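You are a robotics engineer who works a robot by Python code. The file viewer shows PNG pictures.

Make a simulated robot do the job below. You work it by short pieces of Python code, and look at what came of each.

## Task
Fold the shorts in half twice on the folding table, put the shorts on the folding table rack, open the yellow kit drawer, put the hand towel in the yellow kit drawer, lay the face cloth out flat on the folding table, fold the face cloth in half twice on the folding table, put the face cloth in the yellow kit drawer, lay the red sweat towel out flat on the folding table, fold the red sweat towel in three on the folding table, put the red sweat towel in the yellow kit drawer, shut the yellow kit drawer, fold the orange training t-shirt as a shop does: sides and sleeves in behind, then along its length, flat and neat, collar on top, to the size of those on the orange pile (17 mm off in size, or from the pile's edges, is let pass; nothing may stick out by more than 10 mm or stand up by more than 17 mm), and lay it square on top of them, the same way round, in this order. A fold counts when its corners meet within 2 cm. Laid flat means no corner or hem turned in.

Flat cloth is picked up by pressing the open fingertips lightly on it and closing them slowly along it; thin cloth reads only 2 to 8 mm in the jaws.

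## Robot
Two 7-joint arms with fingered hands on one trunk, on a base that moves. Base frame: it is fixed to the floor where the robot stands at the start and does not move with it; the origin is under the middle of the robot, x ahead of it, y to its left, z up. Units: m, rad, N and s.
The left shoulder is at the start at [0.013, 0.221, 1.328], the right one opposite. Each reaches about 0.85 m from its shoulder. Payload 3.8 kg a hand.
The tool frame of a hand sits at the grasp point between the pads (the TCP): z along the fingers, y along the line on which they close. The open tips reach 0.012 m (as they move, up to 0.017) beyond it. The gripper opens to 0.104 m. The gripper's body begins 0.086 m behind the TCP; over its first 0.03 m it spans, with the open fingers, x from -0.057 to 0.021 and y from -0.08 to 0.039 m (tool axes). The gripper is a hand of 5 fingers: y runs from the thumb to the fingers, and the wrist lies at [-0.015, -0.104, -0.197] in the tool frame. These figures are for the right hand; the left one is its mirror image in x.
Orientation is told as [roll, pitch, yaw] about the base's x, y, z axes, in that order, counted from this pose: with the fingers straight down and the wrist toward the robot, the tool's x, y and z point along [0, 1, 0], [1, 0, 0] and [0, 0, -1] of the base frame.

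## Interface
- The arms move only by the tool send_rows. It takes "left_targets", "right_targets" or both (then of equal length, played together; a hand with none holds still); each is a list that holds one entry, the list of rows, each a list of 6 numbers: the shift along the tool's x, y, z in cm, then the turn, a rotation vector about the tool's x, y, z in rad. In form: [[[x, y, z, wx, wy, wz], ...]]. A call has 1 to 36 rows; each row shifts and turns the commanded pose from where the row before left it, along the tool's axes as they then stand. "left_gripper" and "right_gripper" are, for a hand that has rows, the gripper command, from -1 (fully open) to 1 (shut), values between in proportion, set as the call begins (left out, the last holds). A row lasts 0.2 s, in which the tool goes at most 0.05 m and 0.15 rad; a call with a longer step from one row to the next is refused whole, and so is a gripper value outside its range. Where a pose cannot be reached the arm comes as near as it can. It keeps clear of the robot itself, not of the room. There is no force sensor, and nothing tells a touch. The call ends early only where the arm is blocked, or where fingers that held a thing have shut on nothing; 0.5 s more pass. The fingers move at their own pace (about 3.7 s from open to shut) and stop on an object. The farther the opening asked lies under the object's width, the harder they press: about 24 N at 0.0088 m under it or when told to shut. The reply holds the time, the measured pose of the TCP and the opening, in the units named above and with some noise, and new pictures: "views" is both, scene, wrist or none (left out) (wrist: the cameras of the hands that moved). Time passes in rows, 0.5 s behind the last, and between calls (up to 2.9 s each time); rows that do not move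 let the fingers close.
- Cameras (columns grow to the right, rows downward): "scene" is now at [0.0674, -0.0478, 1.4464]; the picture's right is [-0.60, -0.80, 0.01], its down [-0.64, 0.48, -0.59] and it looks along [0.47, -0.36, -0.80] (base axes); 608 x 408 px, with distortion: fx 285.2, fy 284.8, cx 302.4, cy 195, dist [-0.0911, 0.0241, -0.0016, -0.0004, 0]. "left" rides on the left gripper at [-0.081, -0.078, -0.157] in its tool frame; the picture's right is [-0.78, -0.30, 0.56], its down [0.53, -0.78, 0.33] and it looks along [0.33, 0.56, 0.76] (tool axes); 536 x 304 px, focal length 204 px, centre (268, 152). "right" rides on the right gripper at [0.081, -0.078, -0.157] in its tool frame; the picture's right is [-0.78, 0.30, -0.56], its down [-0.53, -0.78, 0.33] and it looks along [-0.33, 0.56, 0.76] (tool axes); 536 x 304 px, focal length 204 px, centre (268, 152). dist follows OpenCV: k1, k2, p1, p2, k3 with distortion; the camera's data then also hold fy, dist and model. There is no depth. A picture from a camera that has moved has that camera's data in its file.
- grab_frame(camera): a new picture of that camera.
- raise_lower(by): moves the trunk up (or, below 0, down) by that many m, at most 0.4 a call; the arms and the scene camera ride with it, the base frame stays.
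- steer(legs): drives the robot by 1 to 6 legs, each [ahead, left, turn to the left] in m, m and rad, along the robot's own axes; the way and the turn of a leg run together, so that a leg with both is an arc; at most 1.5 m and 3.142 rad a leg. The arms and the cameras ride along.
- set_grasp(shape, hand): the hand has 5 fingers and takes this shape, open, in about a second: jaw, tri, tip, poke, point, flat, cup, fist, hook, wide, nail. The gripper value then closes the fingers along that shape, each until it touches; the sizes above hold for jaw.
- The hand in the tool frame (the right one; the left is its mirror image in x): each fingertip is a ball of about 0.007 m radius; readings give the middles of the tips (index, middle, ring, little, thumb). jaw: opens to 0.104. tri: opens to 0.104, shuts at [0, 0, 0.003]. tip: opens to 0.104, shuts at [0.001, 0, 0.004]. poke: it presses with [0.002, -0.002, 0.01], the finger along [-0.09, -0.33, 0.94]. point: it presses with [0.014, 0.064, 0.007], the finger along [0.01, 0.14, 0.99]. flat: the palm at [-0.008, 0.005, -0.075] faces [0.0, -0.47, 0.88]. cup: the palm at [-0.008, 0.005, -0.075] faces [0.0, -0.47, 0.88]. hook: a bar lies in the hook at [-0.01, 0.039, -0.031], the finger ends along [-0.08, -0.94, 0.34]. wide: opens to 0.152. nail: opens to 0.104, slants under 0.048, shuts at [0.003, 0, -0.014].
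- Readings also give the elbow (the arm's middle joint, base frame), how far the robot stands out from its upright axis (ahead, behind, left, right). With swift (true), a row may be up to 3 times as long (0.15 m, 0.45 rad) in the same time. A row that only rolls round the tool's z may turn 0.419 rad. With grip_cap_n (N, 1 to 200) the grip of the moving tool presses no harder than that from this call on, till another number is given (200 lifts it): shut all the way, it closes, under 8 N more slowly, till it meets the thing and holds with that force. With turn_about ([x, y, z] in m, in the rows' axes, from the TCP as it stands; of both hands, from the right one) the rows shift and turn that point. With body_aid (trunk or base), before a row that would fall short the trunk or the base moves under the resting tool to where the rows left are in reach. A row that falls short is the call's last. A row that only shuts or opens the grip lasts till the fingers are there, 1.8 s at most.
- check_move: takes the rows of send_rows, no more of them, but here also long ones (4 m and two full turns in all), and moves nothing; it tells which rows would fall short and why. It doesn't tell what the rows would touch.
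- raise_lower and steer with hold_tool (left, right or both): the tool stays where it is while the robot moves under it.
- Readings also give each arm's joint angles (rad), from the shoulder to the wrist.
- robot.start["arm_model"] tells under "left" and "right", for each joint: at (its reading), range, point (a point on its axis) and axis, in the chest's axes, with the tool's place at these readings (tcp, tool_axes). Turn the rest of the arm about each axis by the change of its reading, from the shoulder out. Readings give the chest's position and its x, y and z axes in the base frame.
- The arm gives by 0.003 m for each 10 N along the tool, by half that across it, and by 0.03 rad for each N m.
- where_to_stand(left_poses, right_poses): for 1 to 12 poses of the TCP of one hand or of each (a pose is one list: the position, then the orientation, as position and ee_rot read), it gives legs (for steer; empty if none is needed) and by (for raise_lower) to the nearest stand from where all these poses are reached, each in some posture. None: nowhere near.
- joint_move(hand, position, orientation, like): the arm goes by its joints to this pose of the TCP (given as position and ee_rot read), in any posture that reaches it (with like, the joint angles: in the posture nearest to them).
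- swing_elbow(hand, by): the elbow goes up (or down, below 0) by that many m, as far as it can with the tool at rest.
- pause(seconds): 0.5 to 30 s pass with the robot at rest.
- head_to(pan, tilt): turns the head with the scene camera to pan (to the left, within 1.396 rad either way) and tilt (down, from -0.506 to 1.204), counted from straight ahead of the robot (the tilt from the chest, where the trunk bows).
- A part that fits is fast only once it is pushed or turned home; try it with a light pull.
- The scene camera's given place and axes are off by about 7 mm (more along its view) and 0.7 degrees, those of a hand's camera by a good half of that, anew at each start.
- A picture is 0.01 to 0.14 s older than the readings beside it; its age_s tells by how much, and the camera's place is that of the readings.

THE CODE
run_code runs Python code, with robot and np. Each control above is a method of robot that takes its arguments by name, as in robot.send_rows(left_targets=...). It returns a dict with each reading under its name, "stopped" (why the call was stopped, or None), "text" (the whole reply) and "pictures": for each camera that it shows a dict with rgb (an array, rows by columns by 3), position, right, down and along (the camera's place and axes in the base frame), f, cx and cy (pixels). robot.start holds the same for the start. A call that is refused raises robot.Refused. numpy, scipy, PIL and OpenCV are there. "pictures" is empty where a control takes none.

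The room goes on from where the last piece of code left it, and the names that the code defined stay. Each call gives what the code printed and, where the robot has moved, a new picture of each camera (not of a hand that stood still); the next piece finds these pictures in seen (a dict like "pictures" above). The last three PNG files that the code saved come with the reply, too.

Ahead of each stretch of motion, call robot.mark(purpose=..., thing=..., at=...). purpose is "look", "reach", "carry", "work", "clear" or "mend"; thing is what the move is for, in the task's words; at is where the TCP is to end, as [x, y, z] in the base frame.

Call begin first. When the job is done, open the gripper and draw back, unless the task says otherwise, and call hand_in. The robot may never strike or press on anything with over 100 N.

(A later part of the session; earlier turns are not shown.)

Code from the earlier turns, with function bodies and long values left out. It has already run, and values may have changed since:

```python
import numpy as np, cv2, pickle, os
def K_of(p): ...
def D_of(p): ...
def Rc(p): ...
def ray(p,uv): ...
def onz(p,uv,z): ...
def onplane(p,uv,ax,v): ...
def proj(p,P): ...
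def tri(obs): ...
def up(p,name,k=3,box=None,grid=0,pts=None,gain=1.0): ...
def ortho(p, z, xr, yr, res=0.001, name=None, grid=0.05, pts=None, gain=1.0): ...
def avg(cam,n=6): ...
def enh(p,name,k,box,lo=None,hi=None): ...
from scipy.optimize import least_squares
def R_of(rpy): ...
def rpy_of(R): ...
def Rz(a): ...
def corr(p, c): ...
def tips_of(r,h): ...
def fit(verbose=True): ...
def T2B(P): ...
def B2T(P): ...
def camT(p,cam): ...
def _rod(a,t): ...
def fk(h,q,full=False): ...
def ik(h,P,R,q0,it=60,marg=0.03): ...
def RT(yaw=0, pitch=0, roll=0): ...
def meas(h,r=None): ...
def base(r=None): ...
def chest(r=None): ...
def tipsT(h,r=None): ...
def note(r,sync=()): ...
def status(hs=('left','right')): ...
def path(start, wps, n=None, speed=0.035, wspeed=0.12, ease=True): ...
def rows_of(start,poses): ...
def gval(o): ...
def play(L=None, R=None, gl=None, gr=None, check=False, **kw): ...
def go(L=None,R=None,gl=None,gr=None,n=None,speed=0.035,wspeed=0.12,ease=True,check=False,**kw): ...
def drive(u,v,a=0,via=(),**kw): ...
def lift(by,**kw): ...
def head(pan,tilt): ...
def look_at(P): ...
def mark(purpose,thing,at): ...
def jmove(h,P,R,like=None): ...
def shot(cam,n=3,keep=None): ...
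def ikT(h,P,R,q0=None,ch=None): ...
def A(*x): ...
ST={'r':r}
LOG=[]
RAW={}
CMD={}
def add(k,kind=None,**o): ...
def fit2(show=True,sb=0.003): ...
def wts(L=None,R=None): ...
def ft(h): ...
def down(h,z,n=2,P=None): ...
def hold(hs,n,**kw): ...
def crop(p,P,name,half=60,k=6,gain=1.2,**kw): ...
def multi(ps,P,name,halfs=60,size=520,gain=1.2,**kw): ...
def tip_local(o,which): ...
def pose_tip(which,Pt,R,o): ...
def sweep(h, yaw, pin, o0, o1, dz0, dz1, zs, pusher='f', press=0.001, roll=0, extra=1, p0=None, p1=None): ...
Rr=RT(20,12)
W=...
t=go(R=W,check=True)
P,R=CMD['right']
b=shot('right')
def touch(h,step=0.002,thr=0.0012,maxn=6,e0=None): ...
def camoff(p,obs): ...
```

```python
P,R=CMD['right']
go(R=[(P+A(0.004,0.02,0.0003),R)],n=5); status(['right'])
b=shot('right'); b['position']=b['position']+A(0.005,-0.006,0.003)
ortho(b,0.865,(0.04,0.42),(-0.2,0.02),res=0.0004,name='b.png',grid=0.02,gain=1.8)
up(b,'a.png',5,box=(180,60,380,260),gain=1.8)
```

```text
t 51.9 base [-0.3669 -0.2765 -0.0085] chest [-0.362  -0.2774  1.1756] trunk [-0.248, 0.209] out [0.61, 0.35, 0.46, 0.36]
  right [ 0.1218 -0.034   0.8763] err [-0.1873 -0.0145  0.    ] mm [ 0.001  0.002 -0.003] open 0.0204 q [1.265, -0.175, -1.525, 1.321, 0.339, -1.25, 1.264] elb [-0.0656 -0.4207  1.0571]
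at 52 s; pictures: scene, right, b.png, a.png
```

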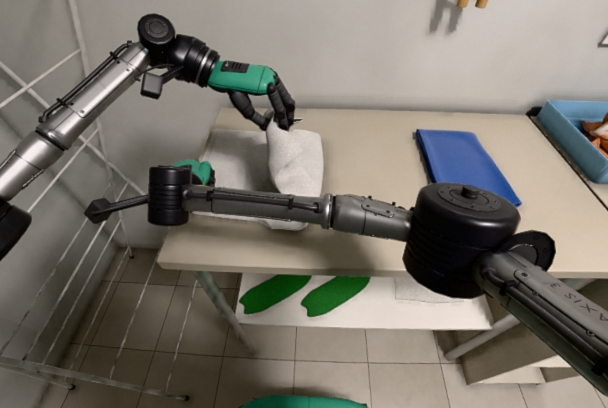

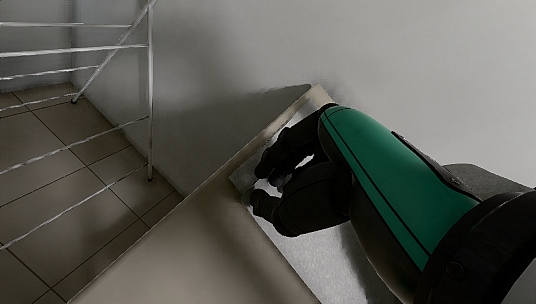

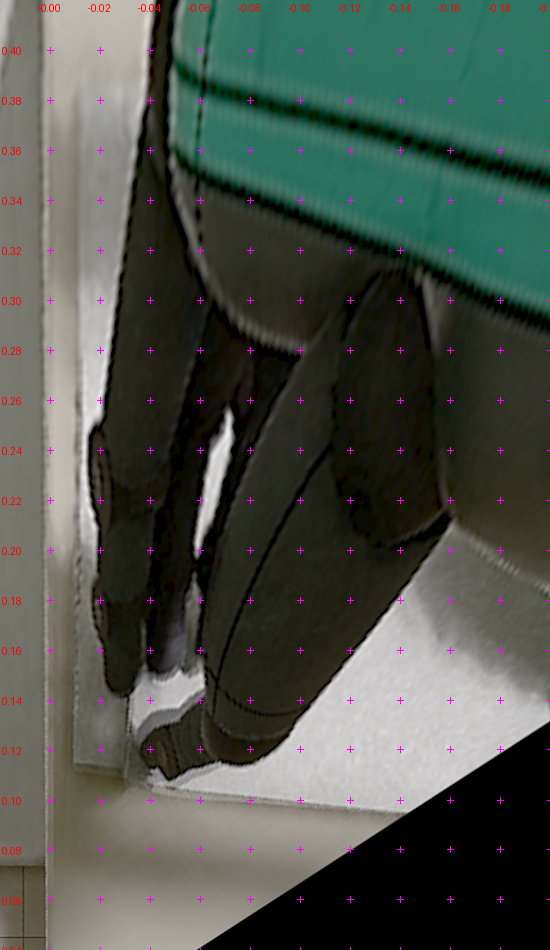

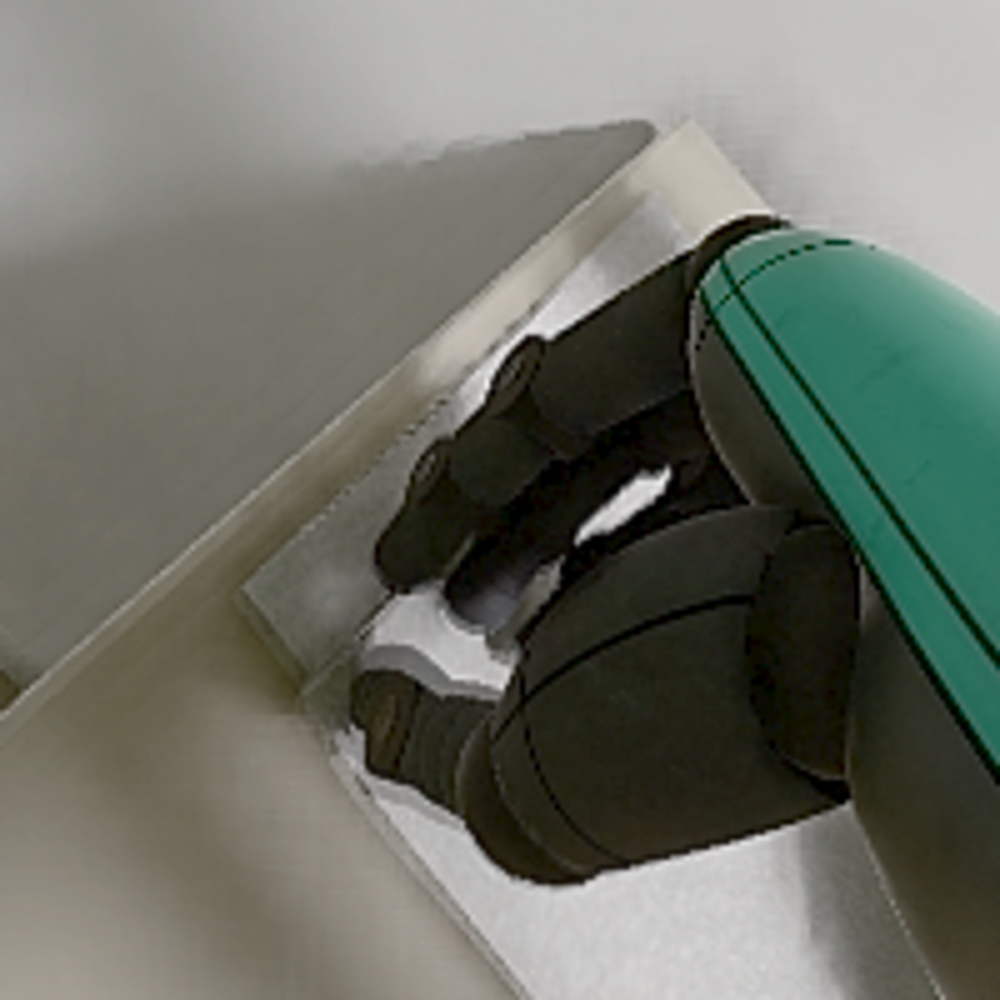

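```python
def shot(cam,n=2,keep=None):
    ps=[robot.grab_frame(camera=cam)['pictures'][cam] for i in range(n)]
    a=[q['rgb'].astype(float) for q in ps]; p=dict(ps[-1])
    if n>1 and (np.abs(a[0]-a[-1]).max(2)>40).sum()<30: p['rgb']=np.clip(np.mean(a,0)+.5,0,255).astype(np.uint8)
    if keep: RAW[keep]=(cam,p,dict(LOG[-1]))
    return camT(p,cam)
P,R=CMD['right']; tl=A(0.0,-0.0183,0.0031); Pt=P+R@tl; print(Pt)
Rn=RT(20,38)
Rp=[(Pt-r@tl,r) for _,r in path((P,R),[(P,Rn)],n=7)]
Rp+=[Rp[-1]]*6
Lp=[CMD['left']]*2+path(CMD['left'],[(A(0.183,-0.31,1.02),RT(-90,8)),(A(0.183,-0.39,0.99),RT(-90,0)),(A(0.183,-0.423,0.95),RT(-90,0))],n=13)
t=play(L=Lp,R=Rp,check=True)
if 'every row' in t:
    play(L=Lp,R=Rp); status(); ft('left'); print(tipsT('right'))
    b=shot('right'); up(b,'a.png',5,box=(180,60,380,260),gain=1.8)
```

```text
[ 0.1058 -0.0399  0.8695]
check: every row is in reach
left fingertips at the last pose, as now bent (base frame): [[0.642, -0.316, 0.942], [0.658, -0.315, 0.942], [0.672, -0.304, 0.949], [0.687, -0.3, 0.96], [0.647, -0.298, 0.946]]
right fingertips at the last pose, as now bent (base frame): [[0.523, 0.077, 0.888], [0.533, 0.063, 0.889], [0.537, 0.047, 0.89], [0.54, 0.03, 0.901], [0.508, 0.062, 0.875]]
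t 55.6 base [-0.3669 -0.2765 -0.0085] chest [-0.3623 -0.2773  1.1762] trunk [-0.248, 0.209] out [0.62, 0.35, 0.34, 0.36]
  left [ 0.1827 -0.422   0.9479] err [-0.3305  1.0343 -2.1   ] mm [ 0.002  0.002 -0.002] open 0.0 q [1.457, 0.0, -1.227, 0.922, 1.611, -1.211, -0.759] elb [-0.0343 -0.0863  1.116 ]
  right [ 0.1174 -0.0357  0.883 ] err [-0.1776 -0.0617 -0.1724] mm [-0.006  0.008 -0.   ] open 0.0198 q [1.086, -0.084, -1.623, 1.484, -0.326, -1.241, 1.522] elb [-0.0873 -0.4464  1.0079]
left open 0.0 tips [[-0.0048, 0.0114, 0.0062], [0.0111, 0.0107, 0.0061], [0.0274, 0.0038, -0.0012], [0.0417, 0.0014, -0.0117], [0.0025, -0.0057, 0.0026]] lowest [0.9347 0.9348 0.942  0.9525 0.9383]
[[ 0.1308 -0.0242  0.8901]
 [ 0.1356 -0.0403  0.8905]
 [ 0.1403 -0.0557  0.8931]
 [ 0.1397 -0.0731  0.905 ]
 [ 0.1054 -0.0399  0.8694]]
at 56 s; pictures: scene, right, left, a.png
```

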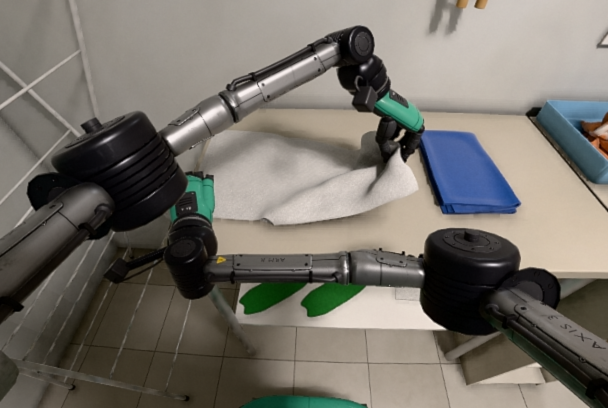

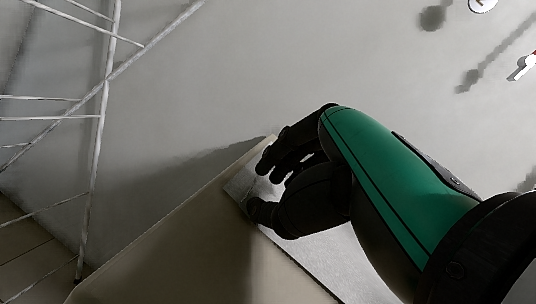

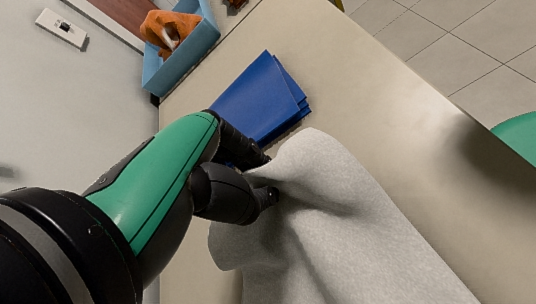

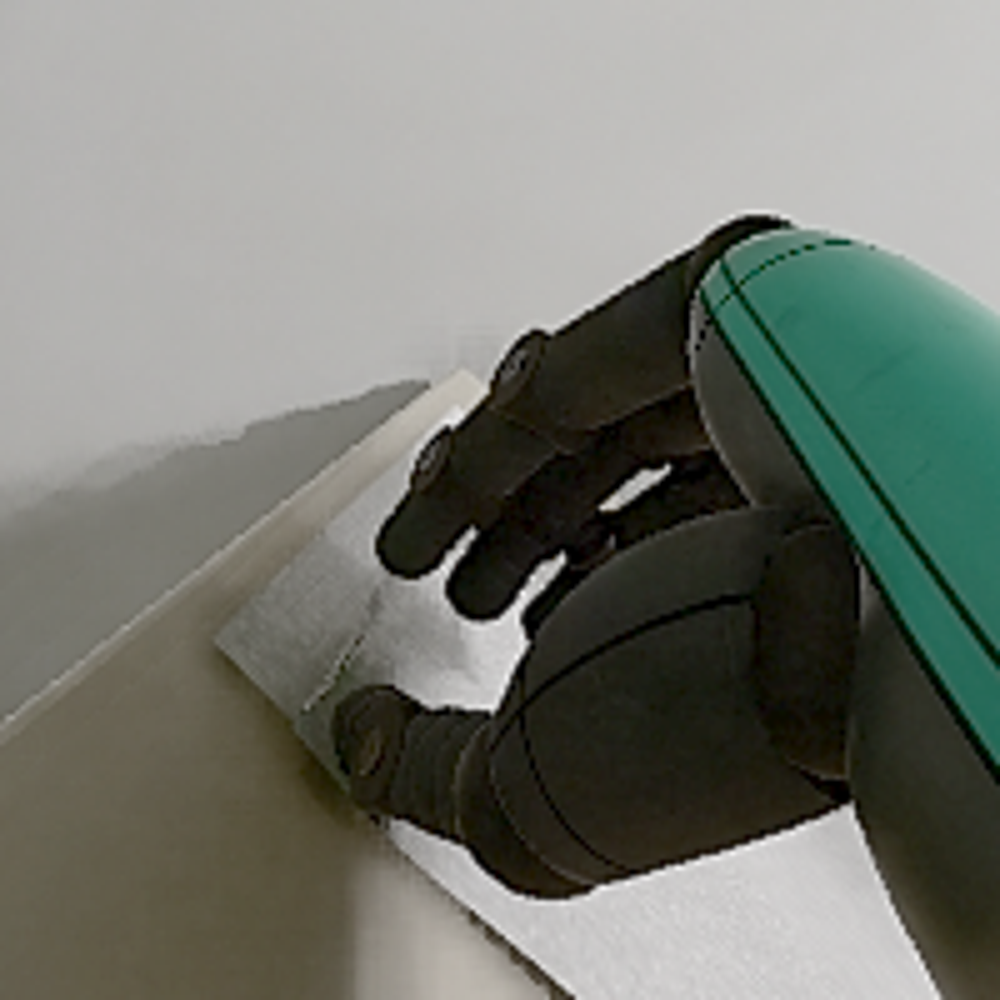

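```python
def rshot(off=(0.005,-0.006,0.003)):
    b=shot('right'); b['position']=b['position']+A(*off); return b
P,R=CMD['right']
go(R=[(P+A(0.002,0.016,0.0),R)],n=5); status(); ft('left')
b=rshot(); up(b,'a.png',5,box=(180,60,380,260),gain=1.8)
ortho(b,0.865,(0.04,0.2),(-0.14,0.02),res=0.00025,name='b.png',grid=0.02,gain=1.8)
```

```text
t 57.2 base [-0.3669 -0.2765 -0.0085] chest [-0.3622 -0.2773  1.1762] trunk [-0.248, 0.209] out [0.62, 0.35, 0.34, 0.36]
  left [ 0.1827 -0.4218  0.948 ] err [-0.2966  1.2314 -2.    ] mm [ 0.     0.002 -0.002] open 0.0 q [1.457, 0.0, -1.225, 0.923, 1.611, -1.211, -0.757] elb [-0.0342 -0.0862  1.1149]
  right [ 0.1195 -0.0193  0.8827] err [-0.0678  0.3179 -0.4724] mm [-0.006  0.009  0.003] open 0.0212 q [1.08, -0.143, -1.616, 1.408, -0.326, -1.222, 1.52] elb [-0.0904 -0.4295  1.009 ]
left open 0.0 tips [[-0.0048, 0.0114, 0.0062], [0.0111, 0.0107, 0.0061], [0.0274, 0.0038, -0.0012], [0.0417, 0.0014, -0.0117], [0.0025, -0.0057, 0.0026]] lowest [0.9348 0.9349 0.9421 0.9526 0.9384]
at 57 s; pictures: scene, right, a.png, b.png
```

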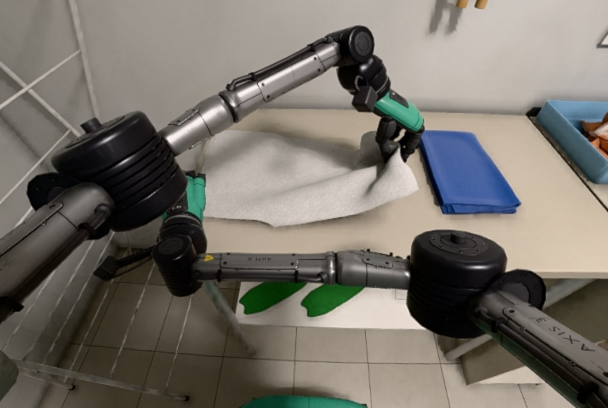

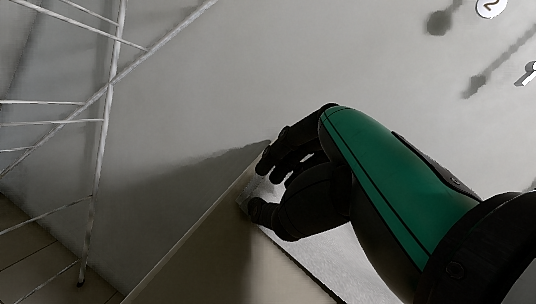

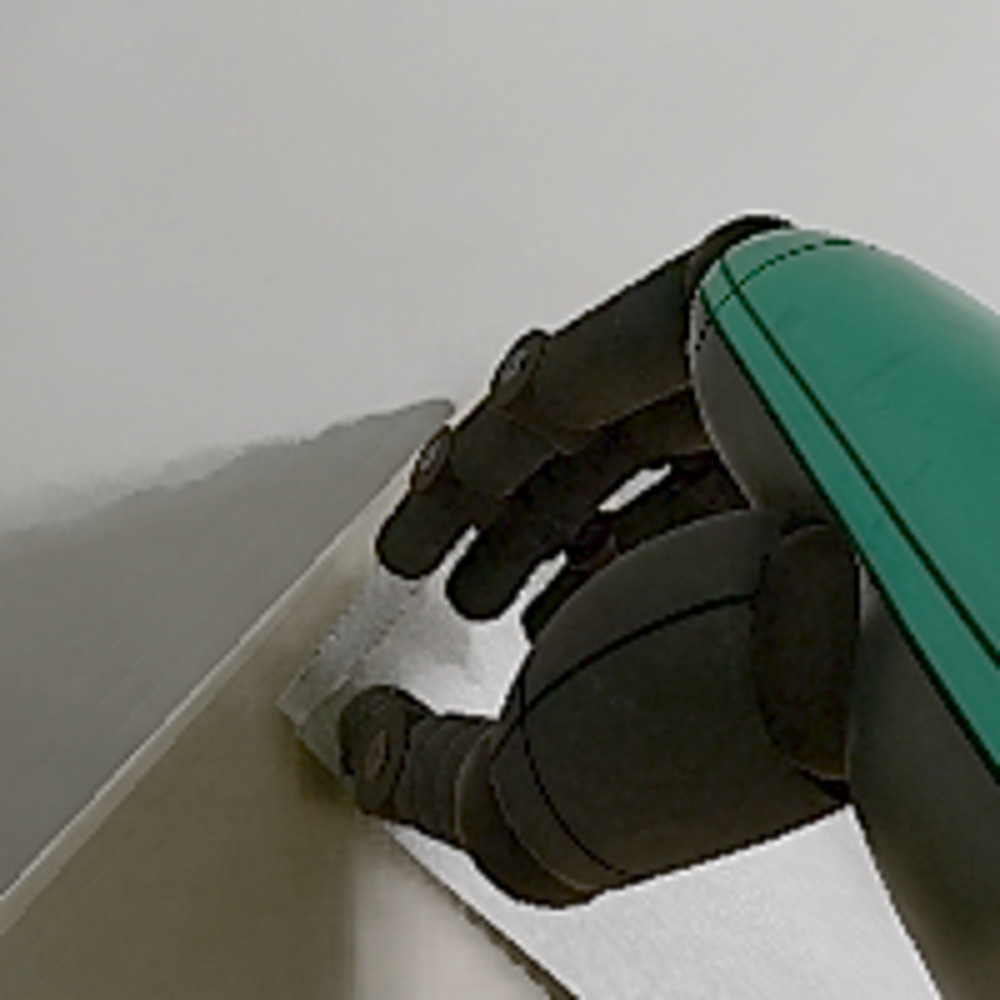

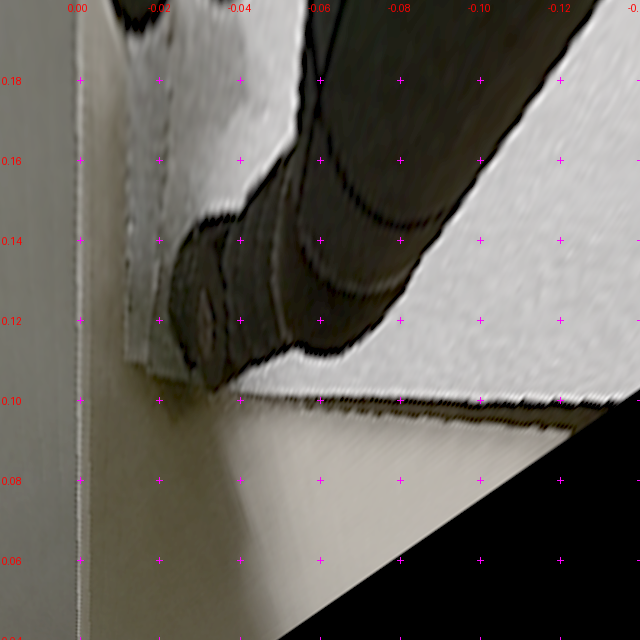

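```python
P,R=CMD['right']
mark('clear','shorts',[0.0,-0.55,0.98])
W=[(P+A(0.0,0.004,0.0),R),(P+A(-0.005,0.004,0.02),R),(A(0.04,-0.12,0.915),RT(10,30)),(A(0.02,-0.35,0.925),RT(0,15)),(A(0.03,-0.56,0.95),RT(0,15))]
t=go(R=W,check=True)
if 'every row' in t:
    go(R=W[:1],n=1); go(R=W[1:],speed=0.04)
    mark('work','shorts',[0.183,-0.085,0.90])
    go(L=[(A(0.183,-0.385,0.995),RT(-90,2)),(A(0.183,-0.29,1.03),RT(-90,10)),(A(0.183,-0.19,1.0),RT(-90,24)),(A(0.185,-0.125,0.945),RT(-90,36))],speed=0.022); status(); ft('left')
    a=shot('left'); c=shot('scene')
    ortho(c,0.866,(0.05,0.42),(-0.32,0.02),res=0.0004,name='b.png',grid=0.02); enh(c,'a.png',7,(175,110,335,240),70,225)
```

```text
check: right hand would fall short: row 14, 15, 16, 17, 18, 19, 20, 21 (row 14: joint 4 at its end (1 is at the shoulder); short by 0.02 m and 0.017 rad; the last pose is in reach with the trunk moved by 0.05 m; with body_aid the robot looks for a place from which the rows are in reach)
right fingertips at the last pose, as now bent (base frame): [[0.533, -0.457, 0.95], [0.536, -0.474, 0.95], [0.539, -0.49, 0.954], [0.54, -0.506, 0.966], [0.501, -0.47, 0.942]]
at 57 s; pictures: scene
```

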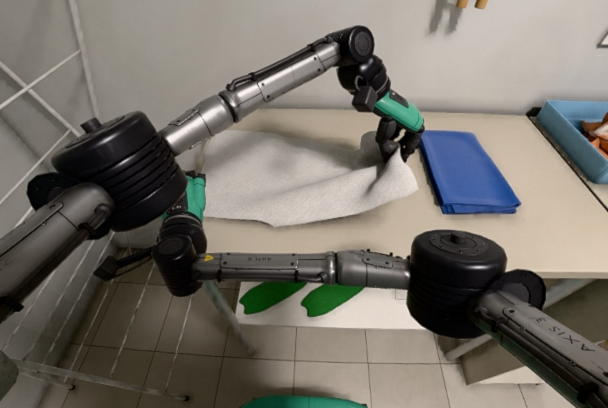

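```python
P,R=CMD['right']
W=[(P+A(0.0,0.004,0.0),R),(P+A(-0.005,0.004,0.02),R),(A(0.04,-0.12,0.915),RT(15,30)),(A(0.02,-0.33,0.925),RT(35,15))]
W2=[(A(0.03,-0.47,0.98),RT(65,10))]
t=go(R=W+W2,check=True)
if 'every row' in t:
    go(R=W[:1],n=1); go(R=W[1:],speed=0.04)
    mark('work','shorts',[0.183,-0.085,0.90])
    go(L=[(A(0.183,-0.385,0.995),RT(-90,2)),(A(0.183,-0.29,1.03),RT(-90,10)),(A(0.183,-0.19,1.0),RT(-90,24)),(A(0.185,-0.125,0.945),RT(-90,36))],R=W2,speed=0.022); status(); ft('left')
    a=shot('left'); c=shot('scene')
    ortho(c,0.866,(0.05,0.42),(-0.32,0.02),res=0.0004,name='b.png',grid=0.02); enh(c,'a.png',7,(175,110,335,240),70,225)
```

```text
check: every row is in reach
right fingertips at the last pose, as now bent (base frame): [[0.501, -0.359, 0.979], [0.517, -0.363, 0.979], [0.533, -0.367, 0.982], [0.548, -0.373, 0.995], [0.498, -0.394, 0.974]]
t 65.4 base [-0.3669 -0.2765 -0.0085] chest [-0.3622 -0.2771  1.1765] trunk [-0.248, 0.209] out [0.61, 0.35, 0.47, 0.58]
  left [ 0.1855 -0.1239  0.9434] err [ 0.481   1.0789 -1.6   ] mm [ 0.003  0.004 -0.001] open 0.0 q [0.988, 0.709, -0.728, 1.143, 2.222, -1.401, -1.445] elb [-0.1262  0.1173  1.0379]
  right [ 0.0298 -0.4693  0.9802] err [-0.1812  0.6827  0.2   ] mm [0.002 0.007 0.002] open 0.0208 q [1.349, 1.52, -1.278, 2.232, 1.969, -0.827, -0.609] elb [-0.2831 -0.7892  1.166 ]
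left open 0.0 tips [[-0.0048, 0.0114, 0.0062], [0.0106, 0.0119, 0.0056], [0.0274, 0.0038, -0.0012], [0.0417, 0.0014, -0.0117], [0.0021, -0.0052, 0.0024]] lowest [0.9381 0.9388 0.9395 0.9465 0.9314]
at 65 s; pictures: scene, right, left, b.png, a.png
```

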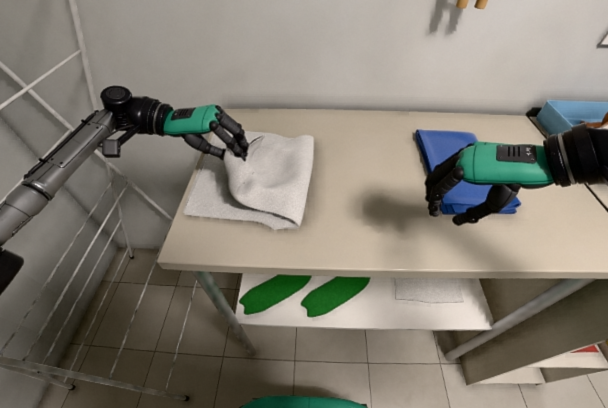

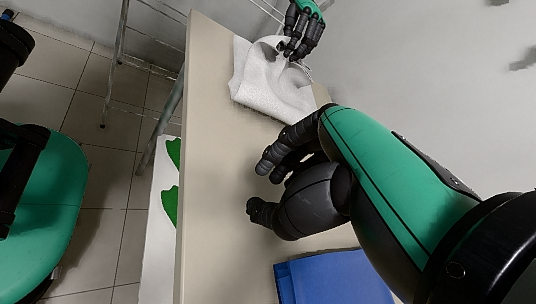

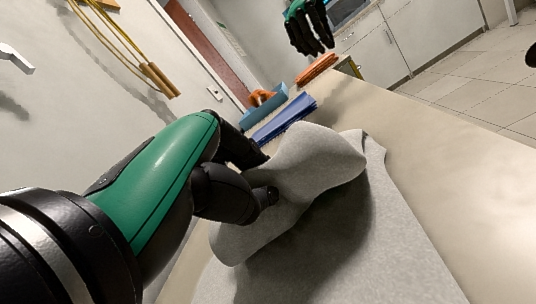

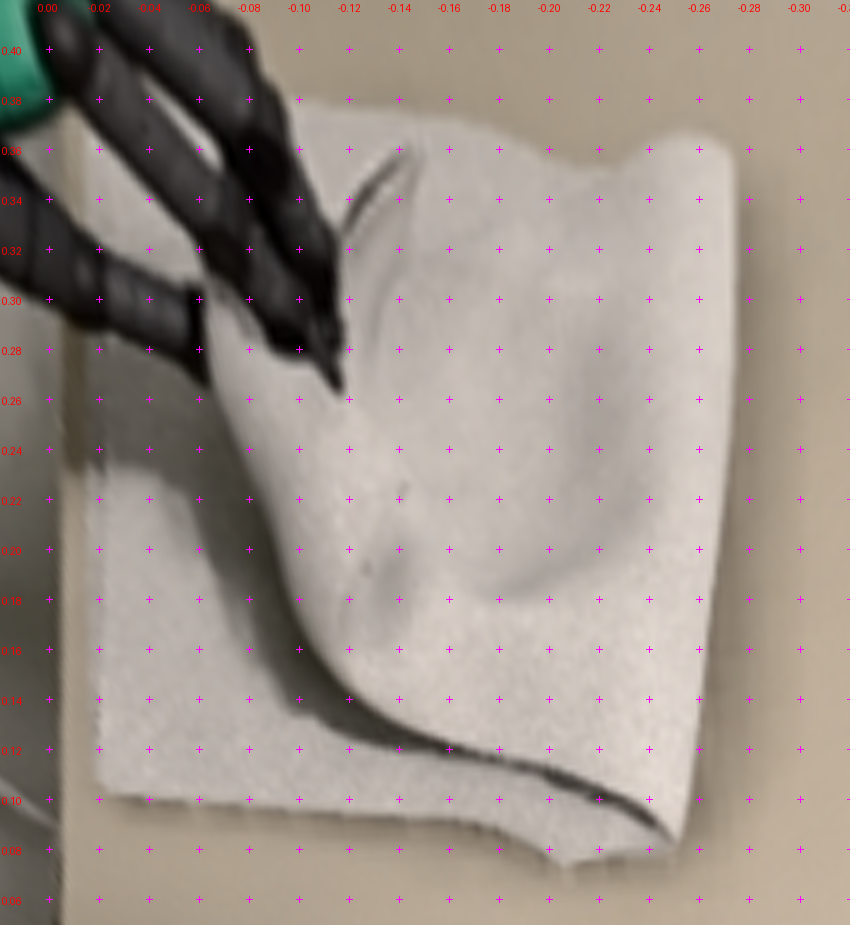

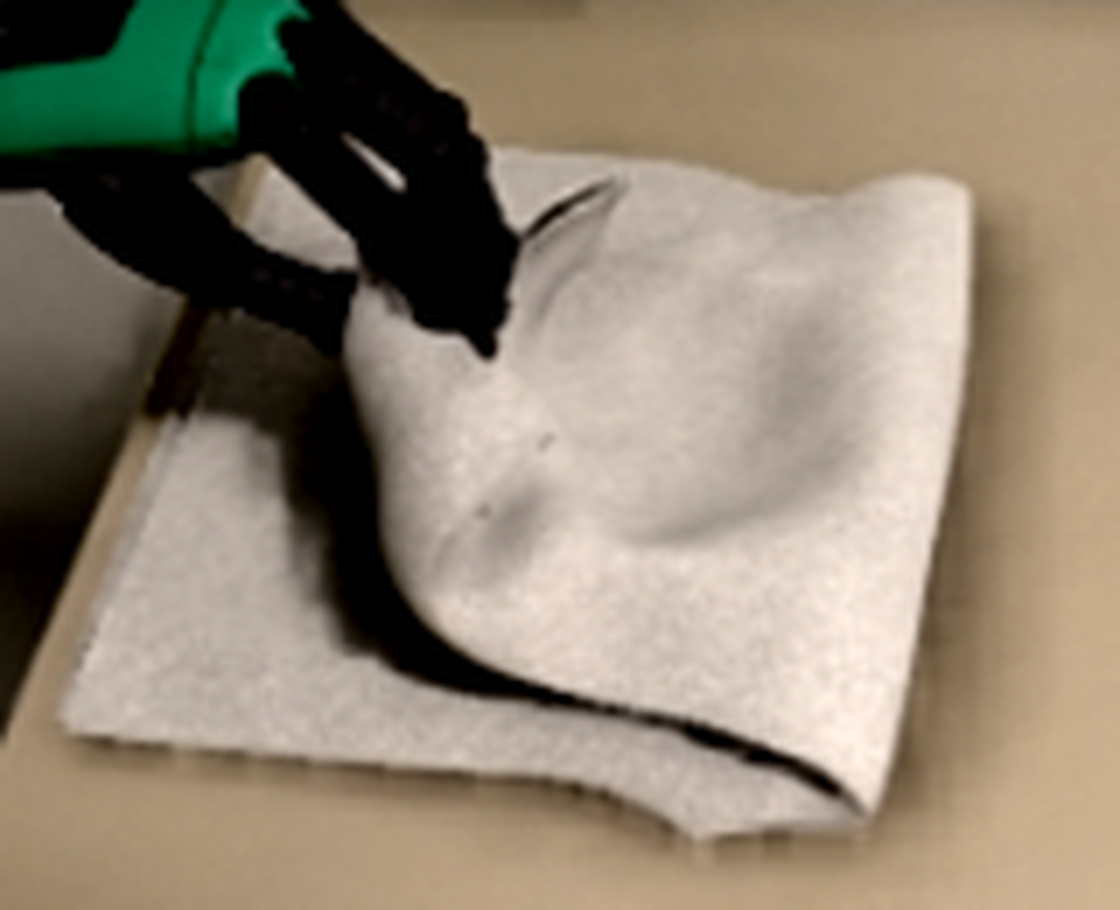

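```python
go(L=[(A(0.172,-0.095,0.915),RT(-90,40)),(A(0.167,-0.082,0.895),RT(-90,42))],n=6); status(['left']); ft('left')
a=shot('left'); c=shot('scene'); b=rshot()
ortho(c,0.872,(0.05,0.42),(-0.32,0.02),res=0.0004,name='b.png',grid=0.02); multi([a,b,c],A(0.18,-0.1,0.88),'a.png',[110,60,70],size=520)
```

```text
t 67.0 base [-0.3669 -0.2765 -0.0085] chest [-0.3623 -0.2773  1.1761] trunk [-0.248, 0.209] out [0.59, 0.35, 0.47, 0.58]
  left [ 0.1676 -0.0816  0.8948] err [ 0.607   0.4257 -0.2   ] mm [0.    0.003 0.002] open 0.0 q [0.881, 0.73, -0.698, 1.007, 2.34, -1.494, -1.655] elb [-0.1434  0.1224  1.0211]
left open 0.0 tips [[-0.0048, 0.0114, 0.0062], [0.0106, 0.0119, 0.0056], [0.0274, 0.0038, -0.0012], [0.0417, 0.0014, -0.0117], [0.0011, -0.0067, 0.0015]] lowest [0.8908 0.8916 0.8912 0.8973 0.8822]
at 67 s; pictures: scene, left, b.png, a.png
```

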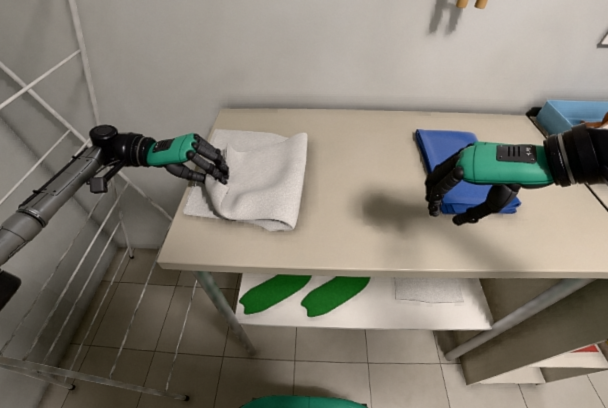

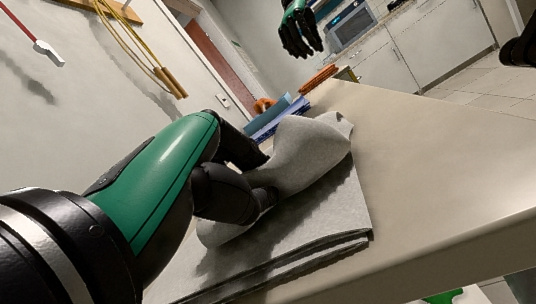

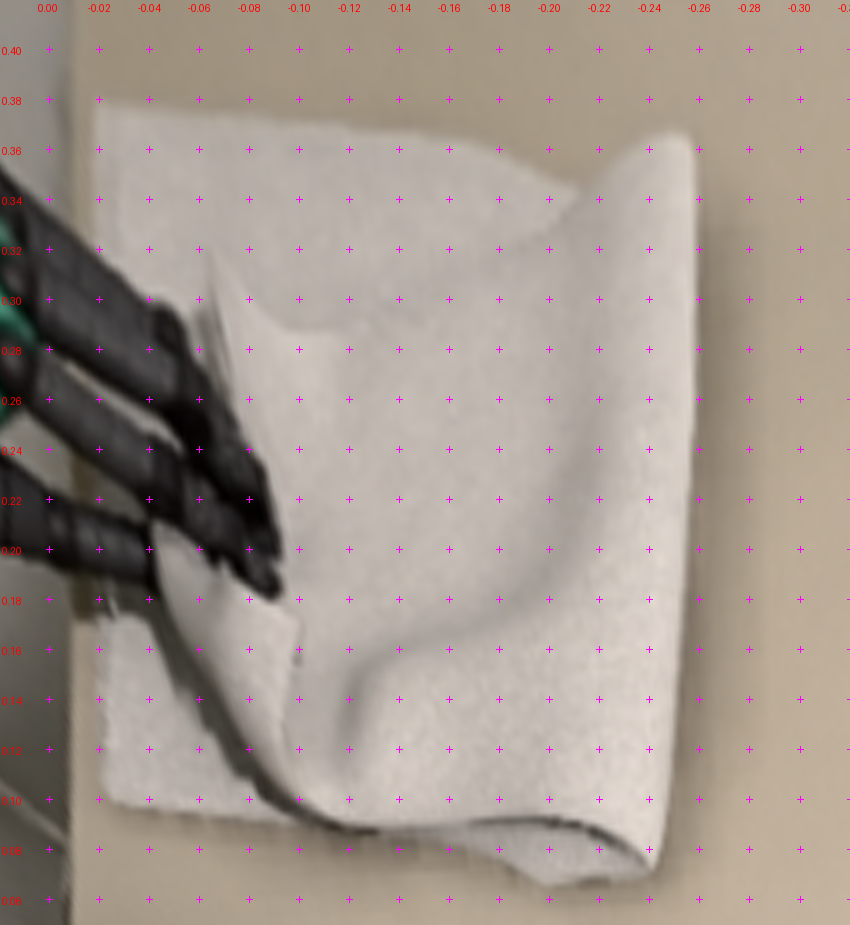

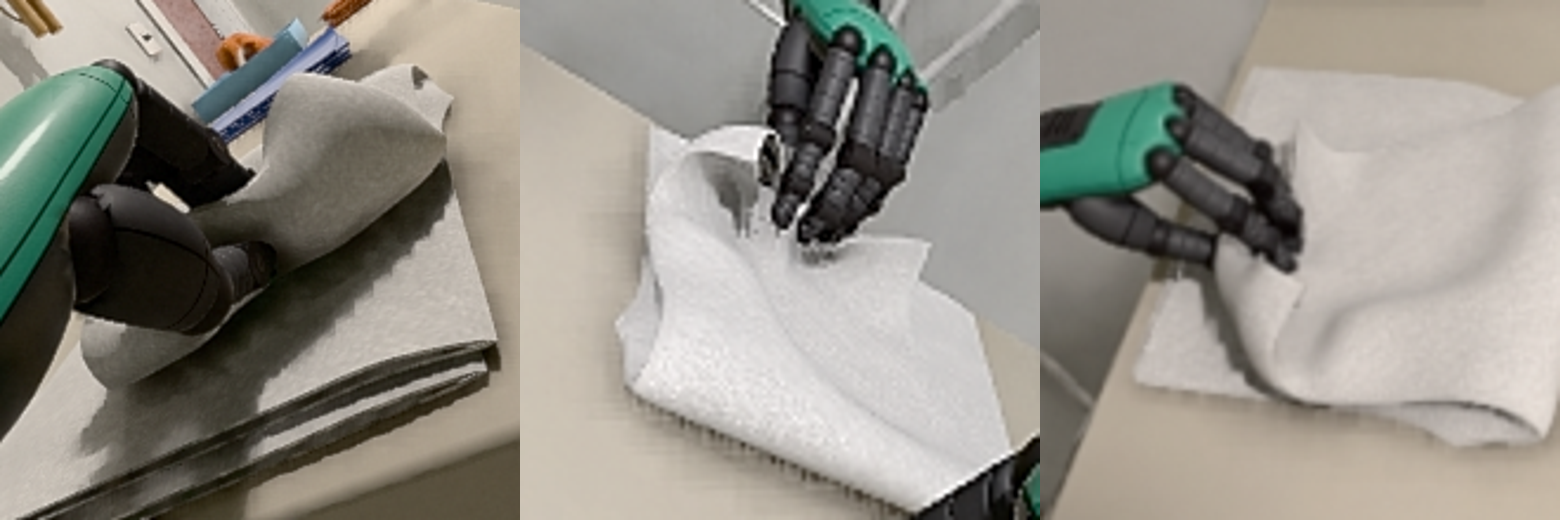

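```python
mark('clear','shorts',[0.167,0.05,0.96])
P,R=CMD['left']
Lp=[(P,R)]*3+[(P+R@A(0,0.030*i/11,0),R) for i in range(1,12)]
play(L=Lp,gl=gval(0.065)); status(['left']); ft('left'); print(tipsT('left'))
a=shot('left'); c=shot('scene'); b=rshot()
multi([a,b,c],A(0.18,-0.1,0.88),'a.png',[110,60,70],size=520)
```

```text
t 71.2 base [-0.3669 -0.2765 -0.0085] chest [-0.3621 -0.277   1.1761] trunk [-0.248, 0.209] out [0.59, 0.35, 0.47, 0.58]
  left [ 0.167 -0.103  0.914] err [-0.0336  1.3184 -1.0739] mm [0.003 0.003 0.002] open 0.0434 q [0.874, 0.738, -0.688, 1.112, 2.33, -1.435, -1.58] elb [-0.145   0.1247  1.0221]
left open 0.0434 tips [[-0.0065, 0.0285, 0.0037], [0.0105, 0.029, 0.0038], [0.0271, 0.0229, -0.0001], [0.0419, 0.026, -0.0122], [-0.0003, -0.0306, 0.0036]] lowest [0.9233 0.9235 0.9223 0.9333 0.8839]
[[ 0.1606 -0.1267  0.9303]
 [ 0.1776 -0.1271  0.9305]
 [ 0.1941 -0.1199  0.9293]
 [ 0.209  -0.1141  0.9403]
 [ 0.1666 -0.0826  0.8909]]
at 73 s; pictures: scene, left, a.png
```

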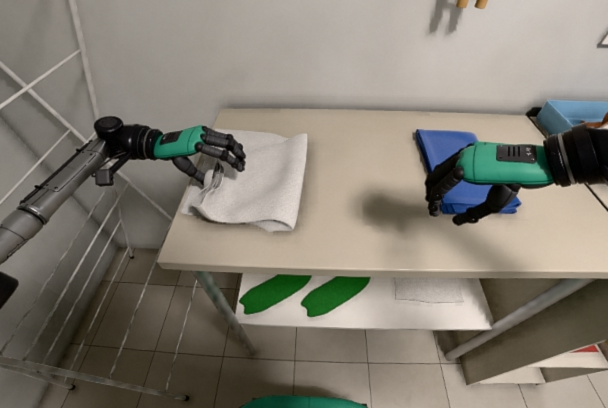

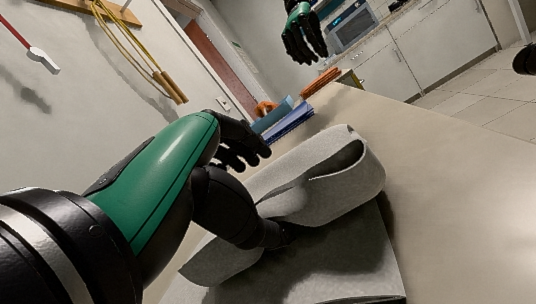

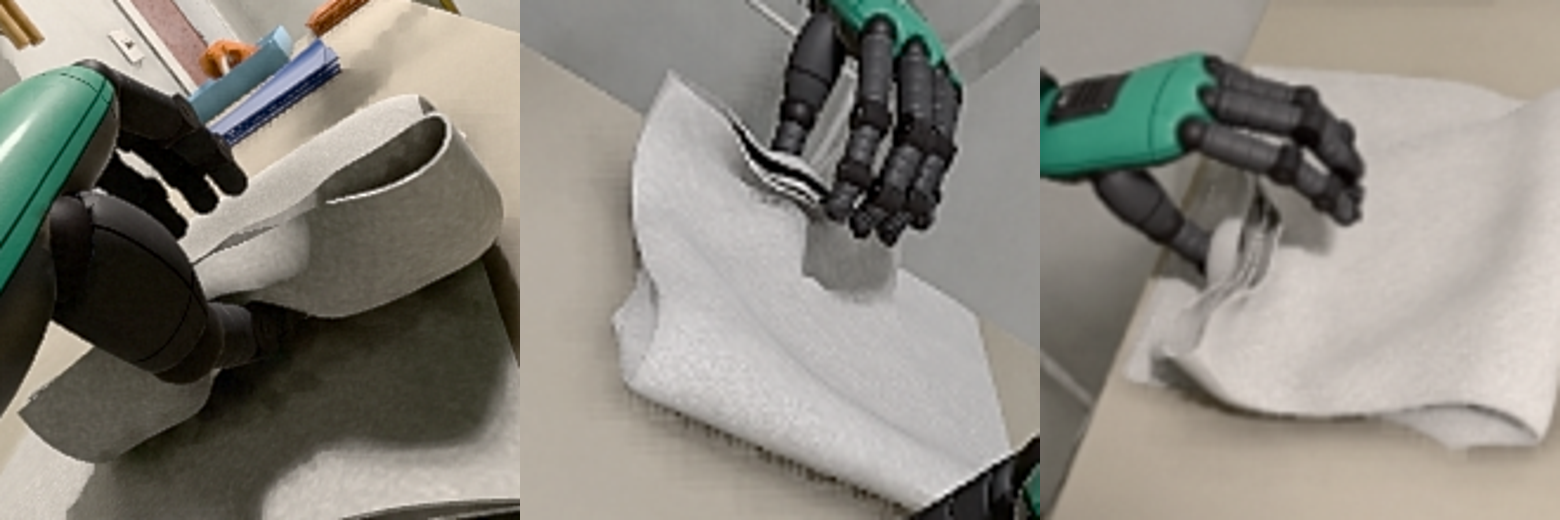

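```python
V=lambda k: camT(RAW[k][1],RAW[k][0])
print(tri([(V('s1'),(184,180)),(V('s2'),(78,130))]),tri([(V('s1'),(338,41)),(V('s2'),(297,35))]))
print('feet',onz(V('s1'),(325.2,297.4),0.01),onz(V('s3'),(186,397.5),0.01))
print(tri([(V('s1'),(338,41)),(V('L0'),(43,126))]))
```

```text
(array([-0.1451,  0.2157,  1.2868]), [array([-0.1,  0.8]), array([ 0.1, -0.6])]) (array([0.4537, 0.216 , 1.2875]), [array([-0. ,  0.3]), array([ 0. , -0.3])])
feet [0.4531 0.1913 0.01  ] [-0.1436  0.1919  0.01  ]
(array([0.4623, 0.2186, 1.2852]), [array([-0.1,  0.4]), array([-0.5, -0.3])])
at 73 s; pictures: none, as the robot has not moved
```

```python
o=ST['r']['left_opening']; o=0.06
W=[pose_tip('t',(0.167,-0.035,0.893),RT(-90,34),o),pose_tip('t',(0.167,0.0,0.905),RT(-90,26),o),pose_tip('t',(0.15,0.005,0.96),RT(-85,15),o)]
go(L=W,speed=0.02); status(['left']); ft('left')
a=shot('left'); c=shot('scene'); b=rshot()
ortho(c,0.872,(0.03,0.42),(-0.32,0.04),res=0.0004,name='b.png',grid=0.02); multi([a,b,c],A(0.18,-0.1,0.88),'a.png',[140,60,70],size=520)
```

```text
t 74.7 base [-0.3669 -0.2765 -0.0085] chest [-0.3621 -0.2769  1.176 ] trunk [-0.248, 0.209] out [0.58, 0.35, 0.53, 0.58]
  left [ 0.1537 -0.0302  0.9709] err [ 0.5845  0.747  -1.3499] mm [ 0.003  0.005 -0.002] open 0.0656 q [1.061, 1.0, -0.775, 1.412, 2.056, -1.428, -1.211] elb [-0.1646  0.1767  1.086 ]
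left open 0.0656 tips [[-0.0058, 0.0401, 0.0043], [0.0112, 0.0395, 0.0039], [0.0278, 0.0397, 0.0002], [0.0427, 0.042, -0.0117], [0.0005, -0.0403, 0.0034]] lowest [0.97   0.9702 0.9737 0.9857 0.9503]
at 75 s; pictures: scene, left, b.png, a.png
```

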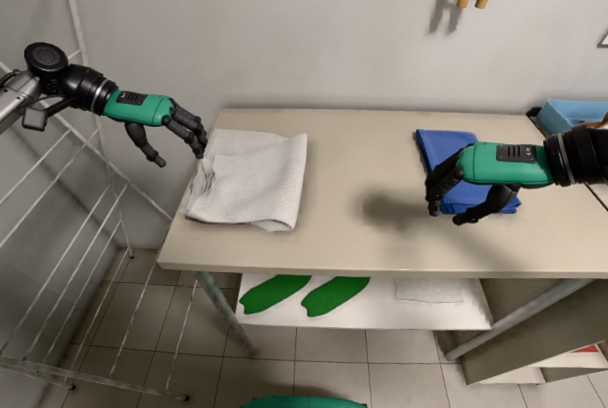

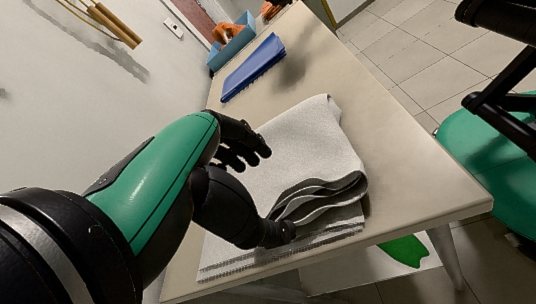

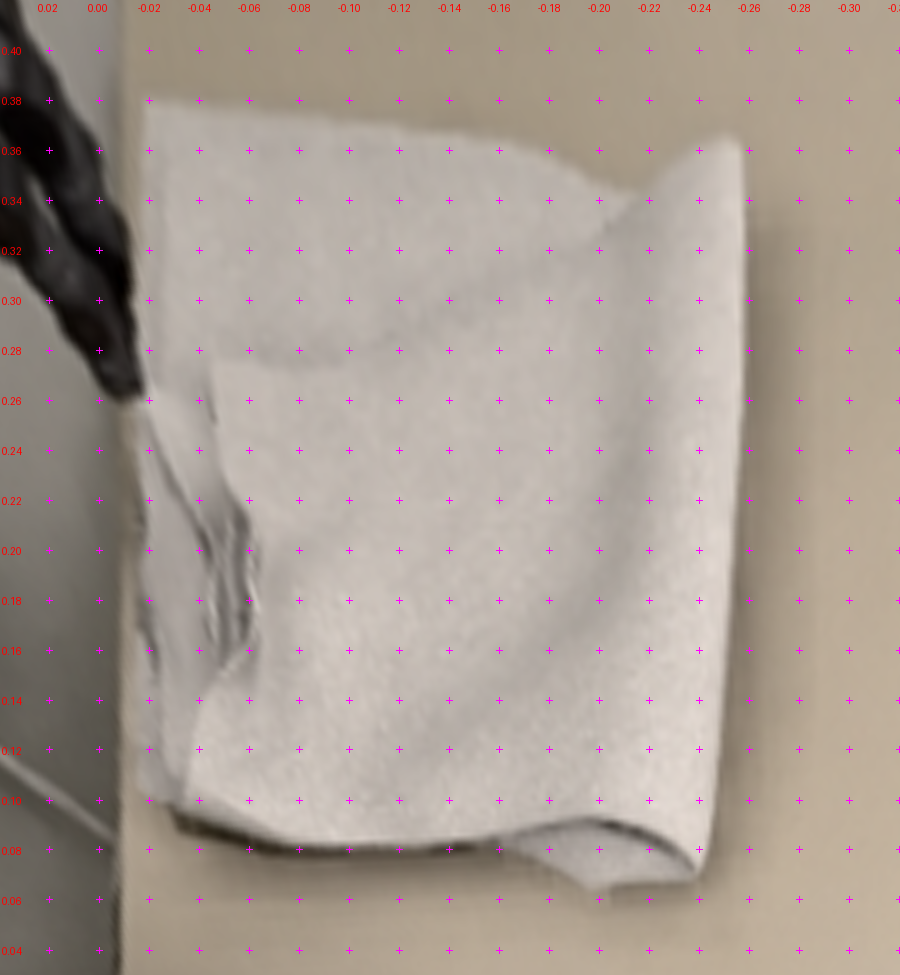

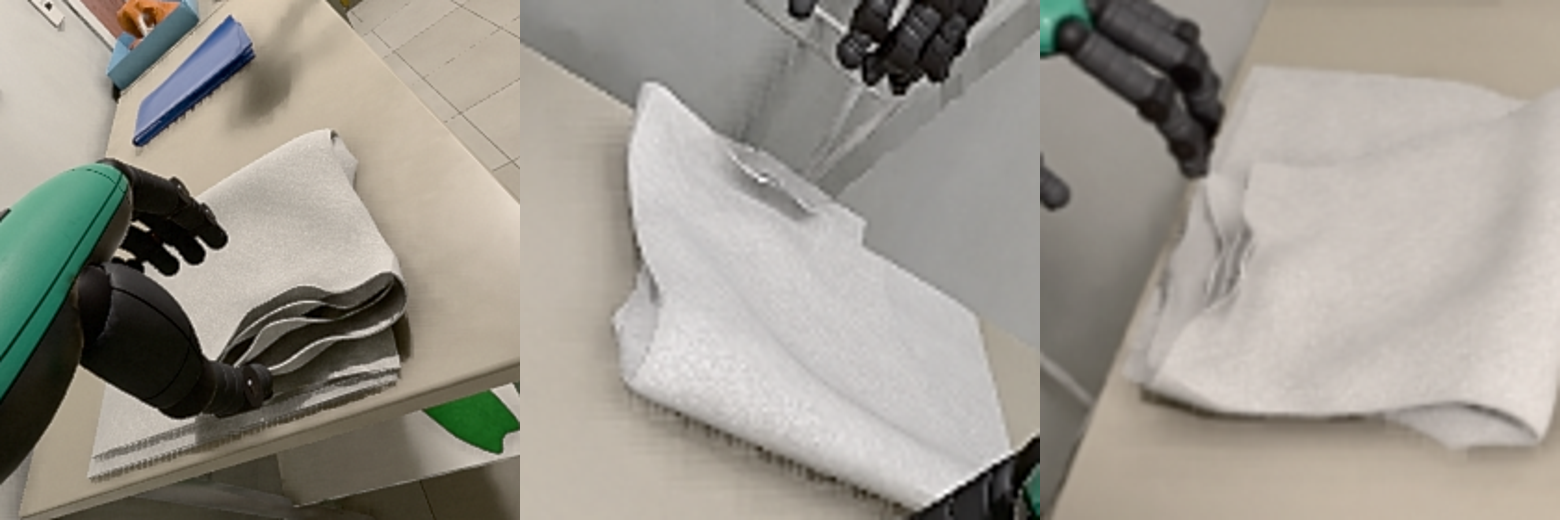

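```python
up(a,'a.png',7,box=(180,80,390,300),grid=10,gain=1.3)
cc=dict(c); x=c['rgb'].astype(float); cc['rgb']=np.clip((x-110)*2.3,0,255).astype(np.uint8)
up(cc,'b.png',11,box=(178,120,315,240),grid=10)
bb=dict(b); bb['rgb']=np.clip((b['rgb'].astype(float)-110)*2.0,0,255).astype(np.uint8); up(bb,'c.png',11,box=(215,15,335,130),grid=10)
```

```text
at 75 s; pictures: a.png, b.png, c.png
```

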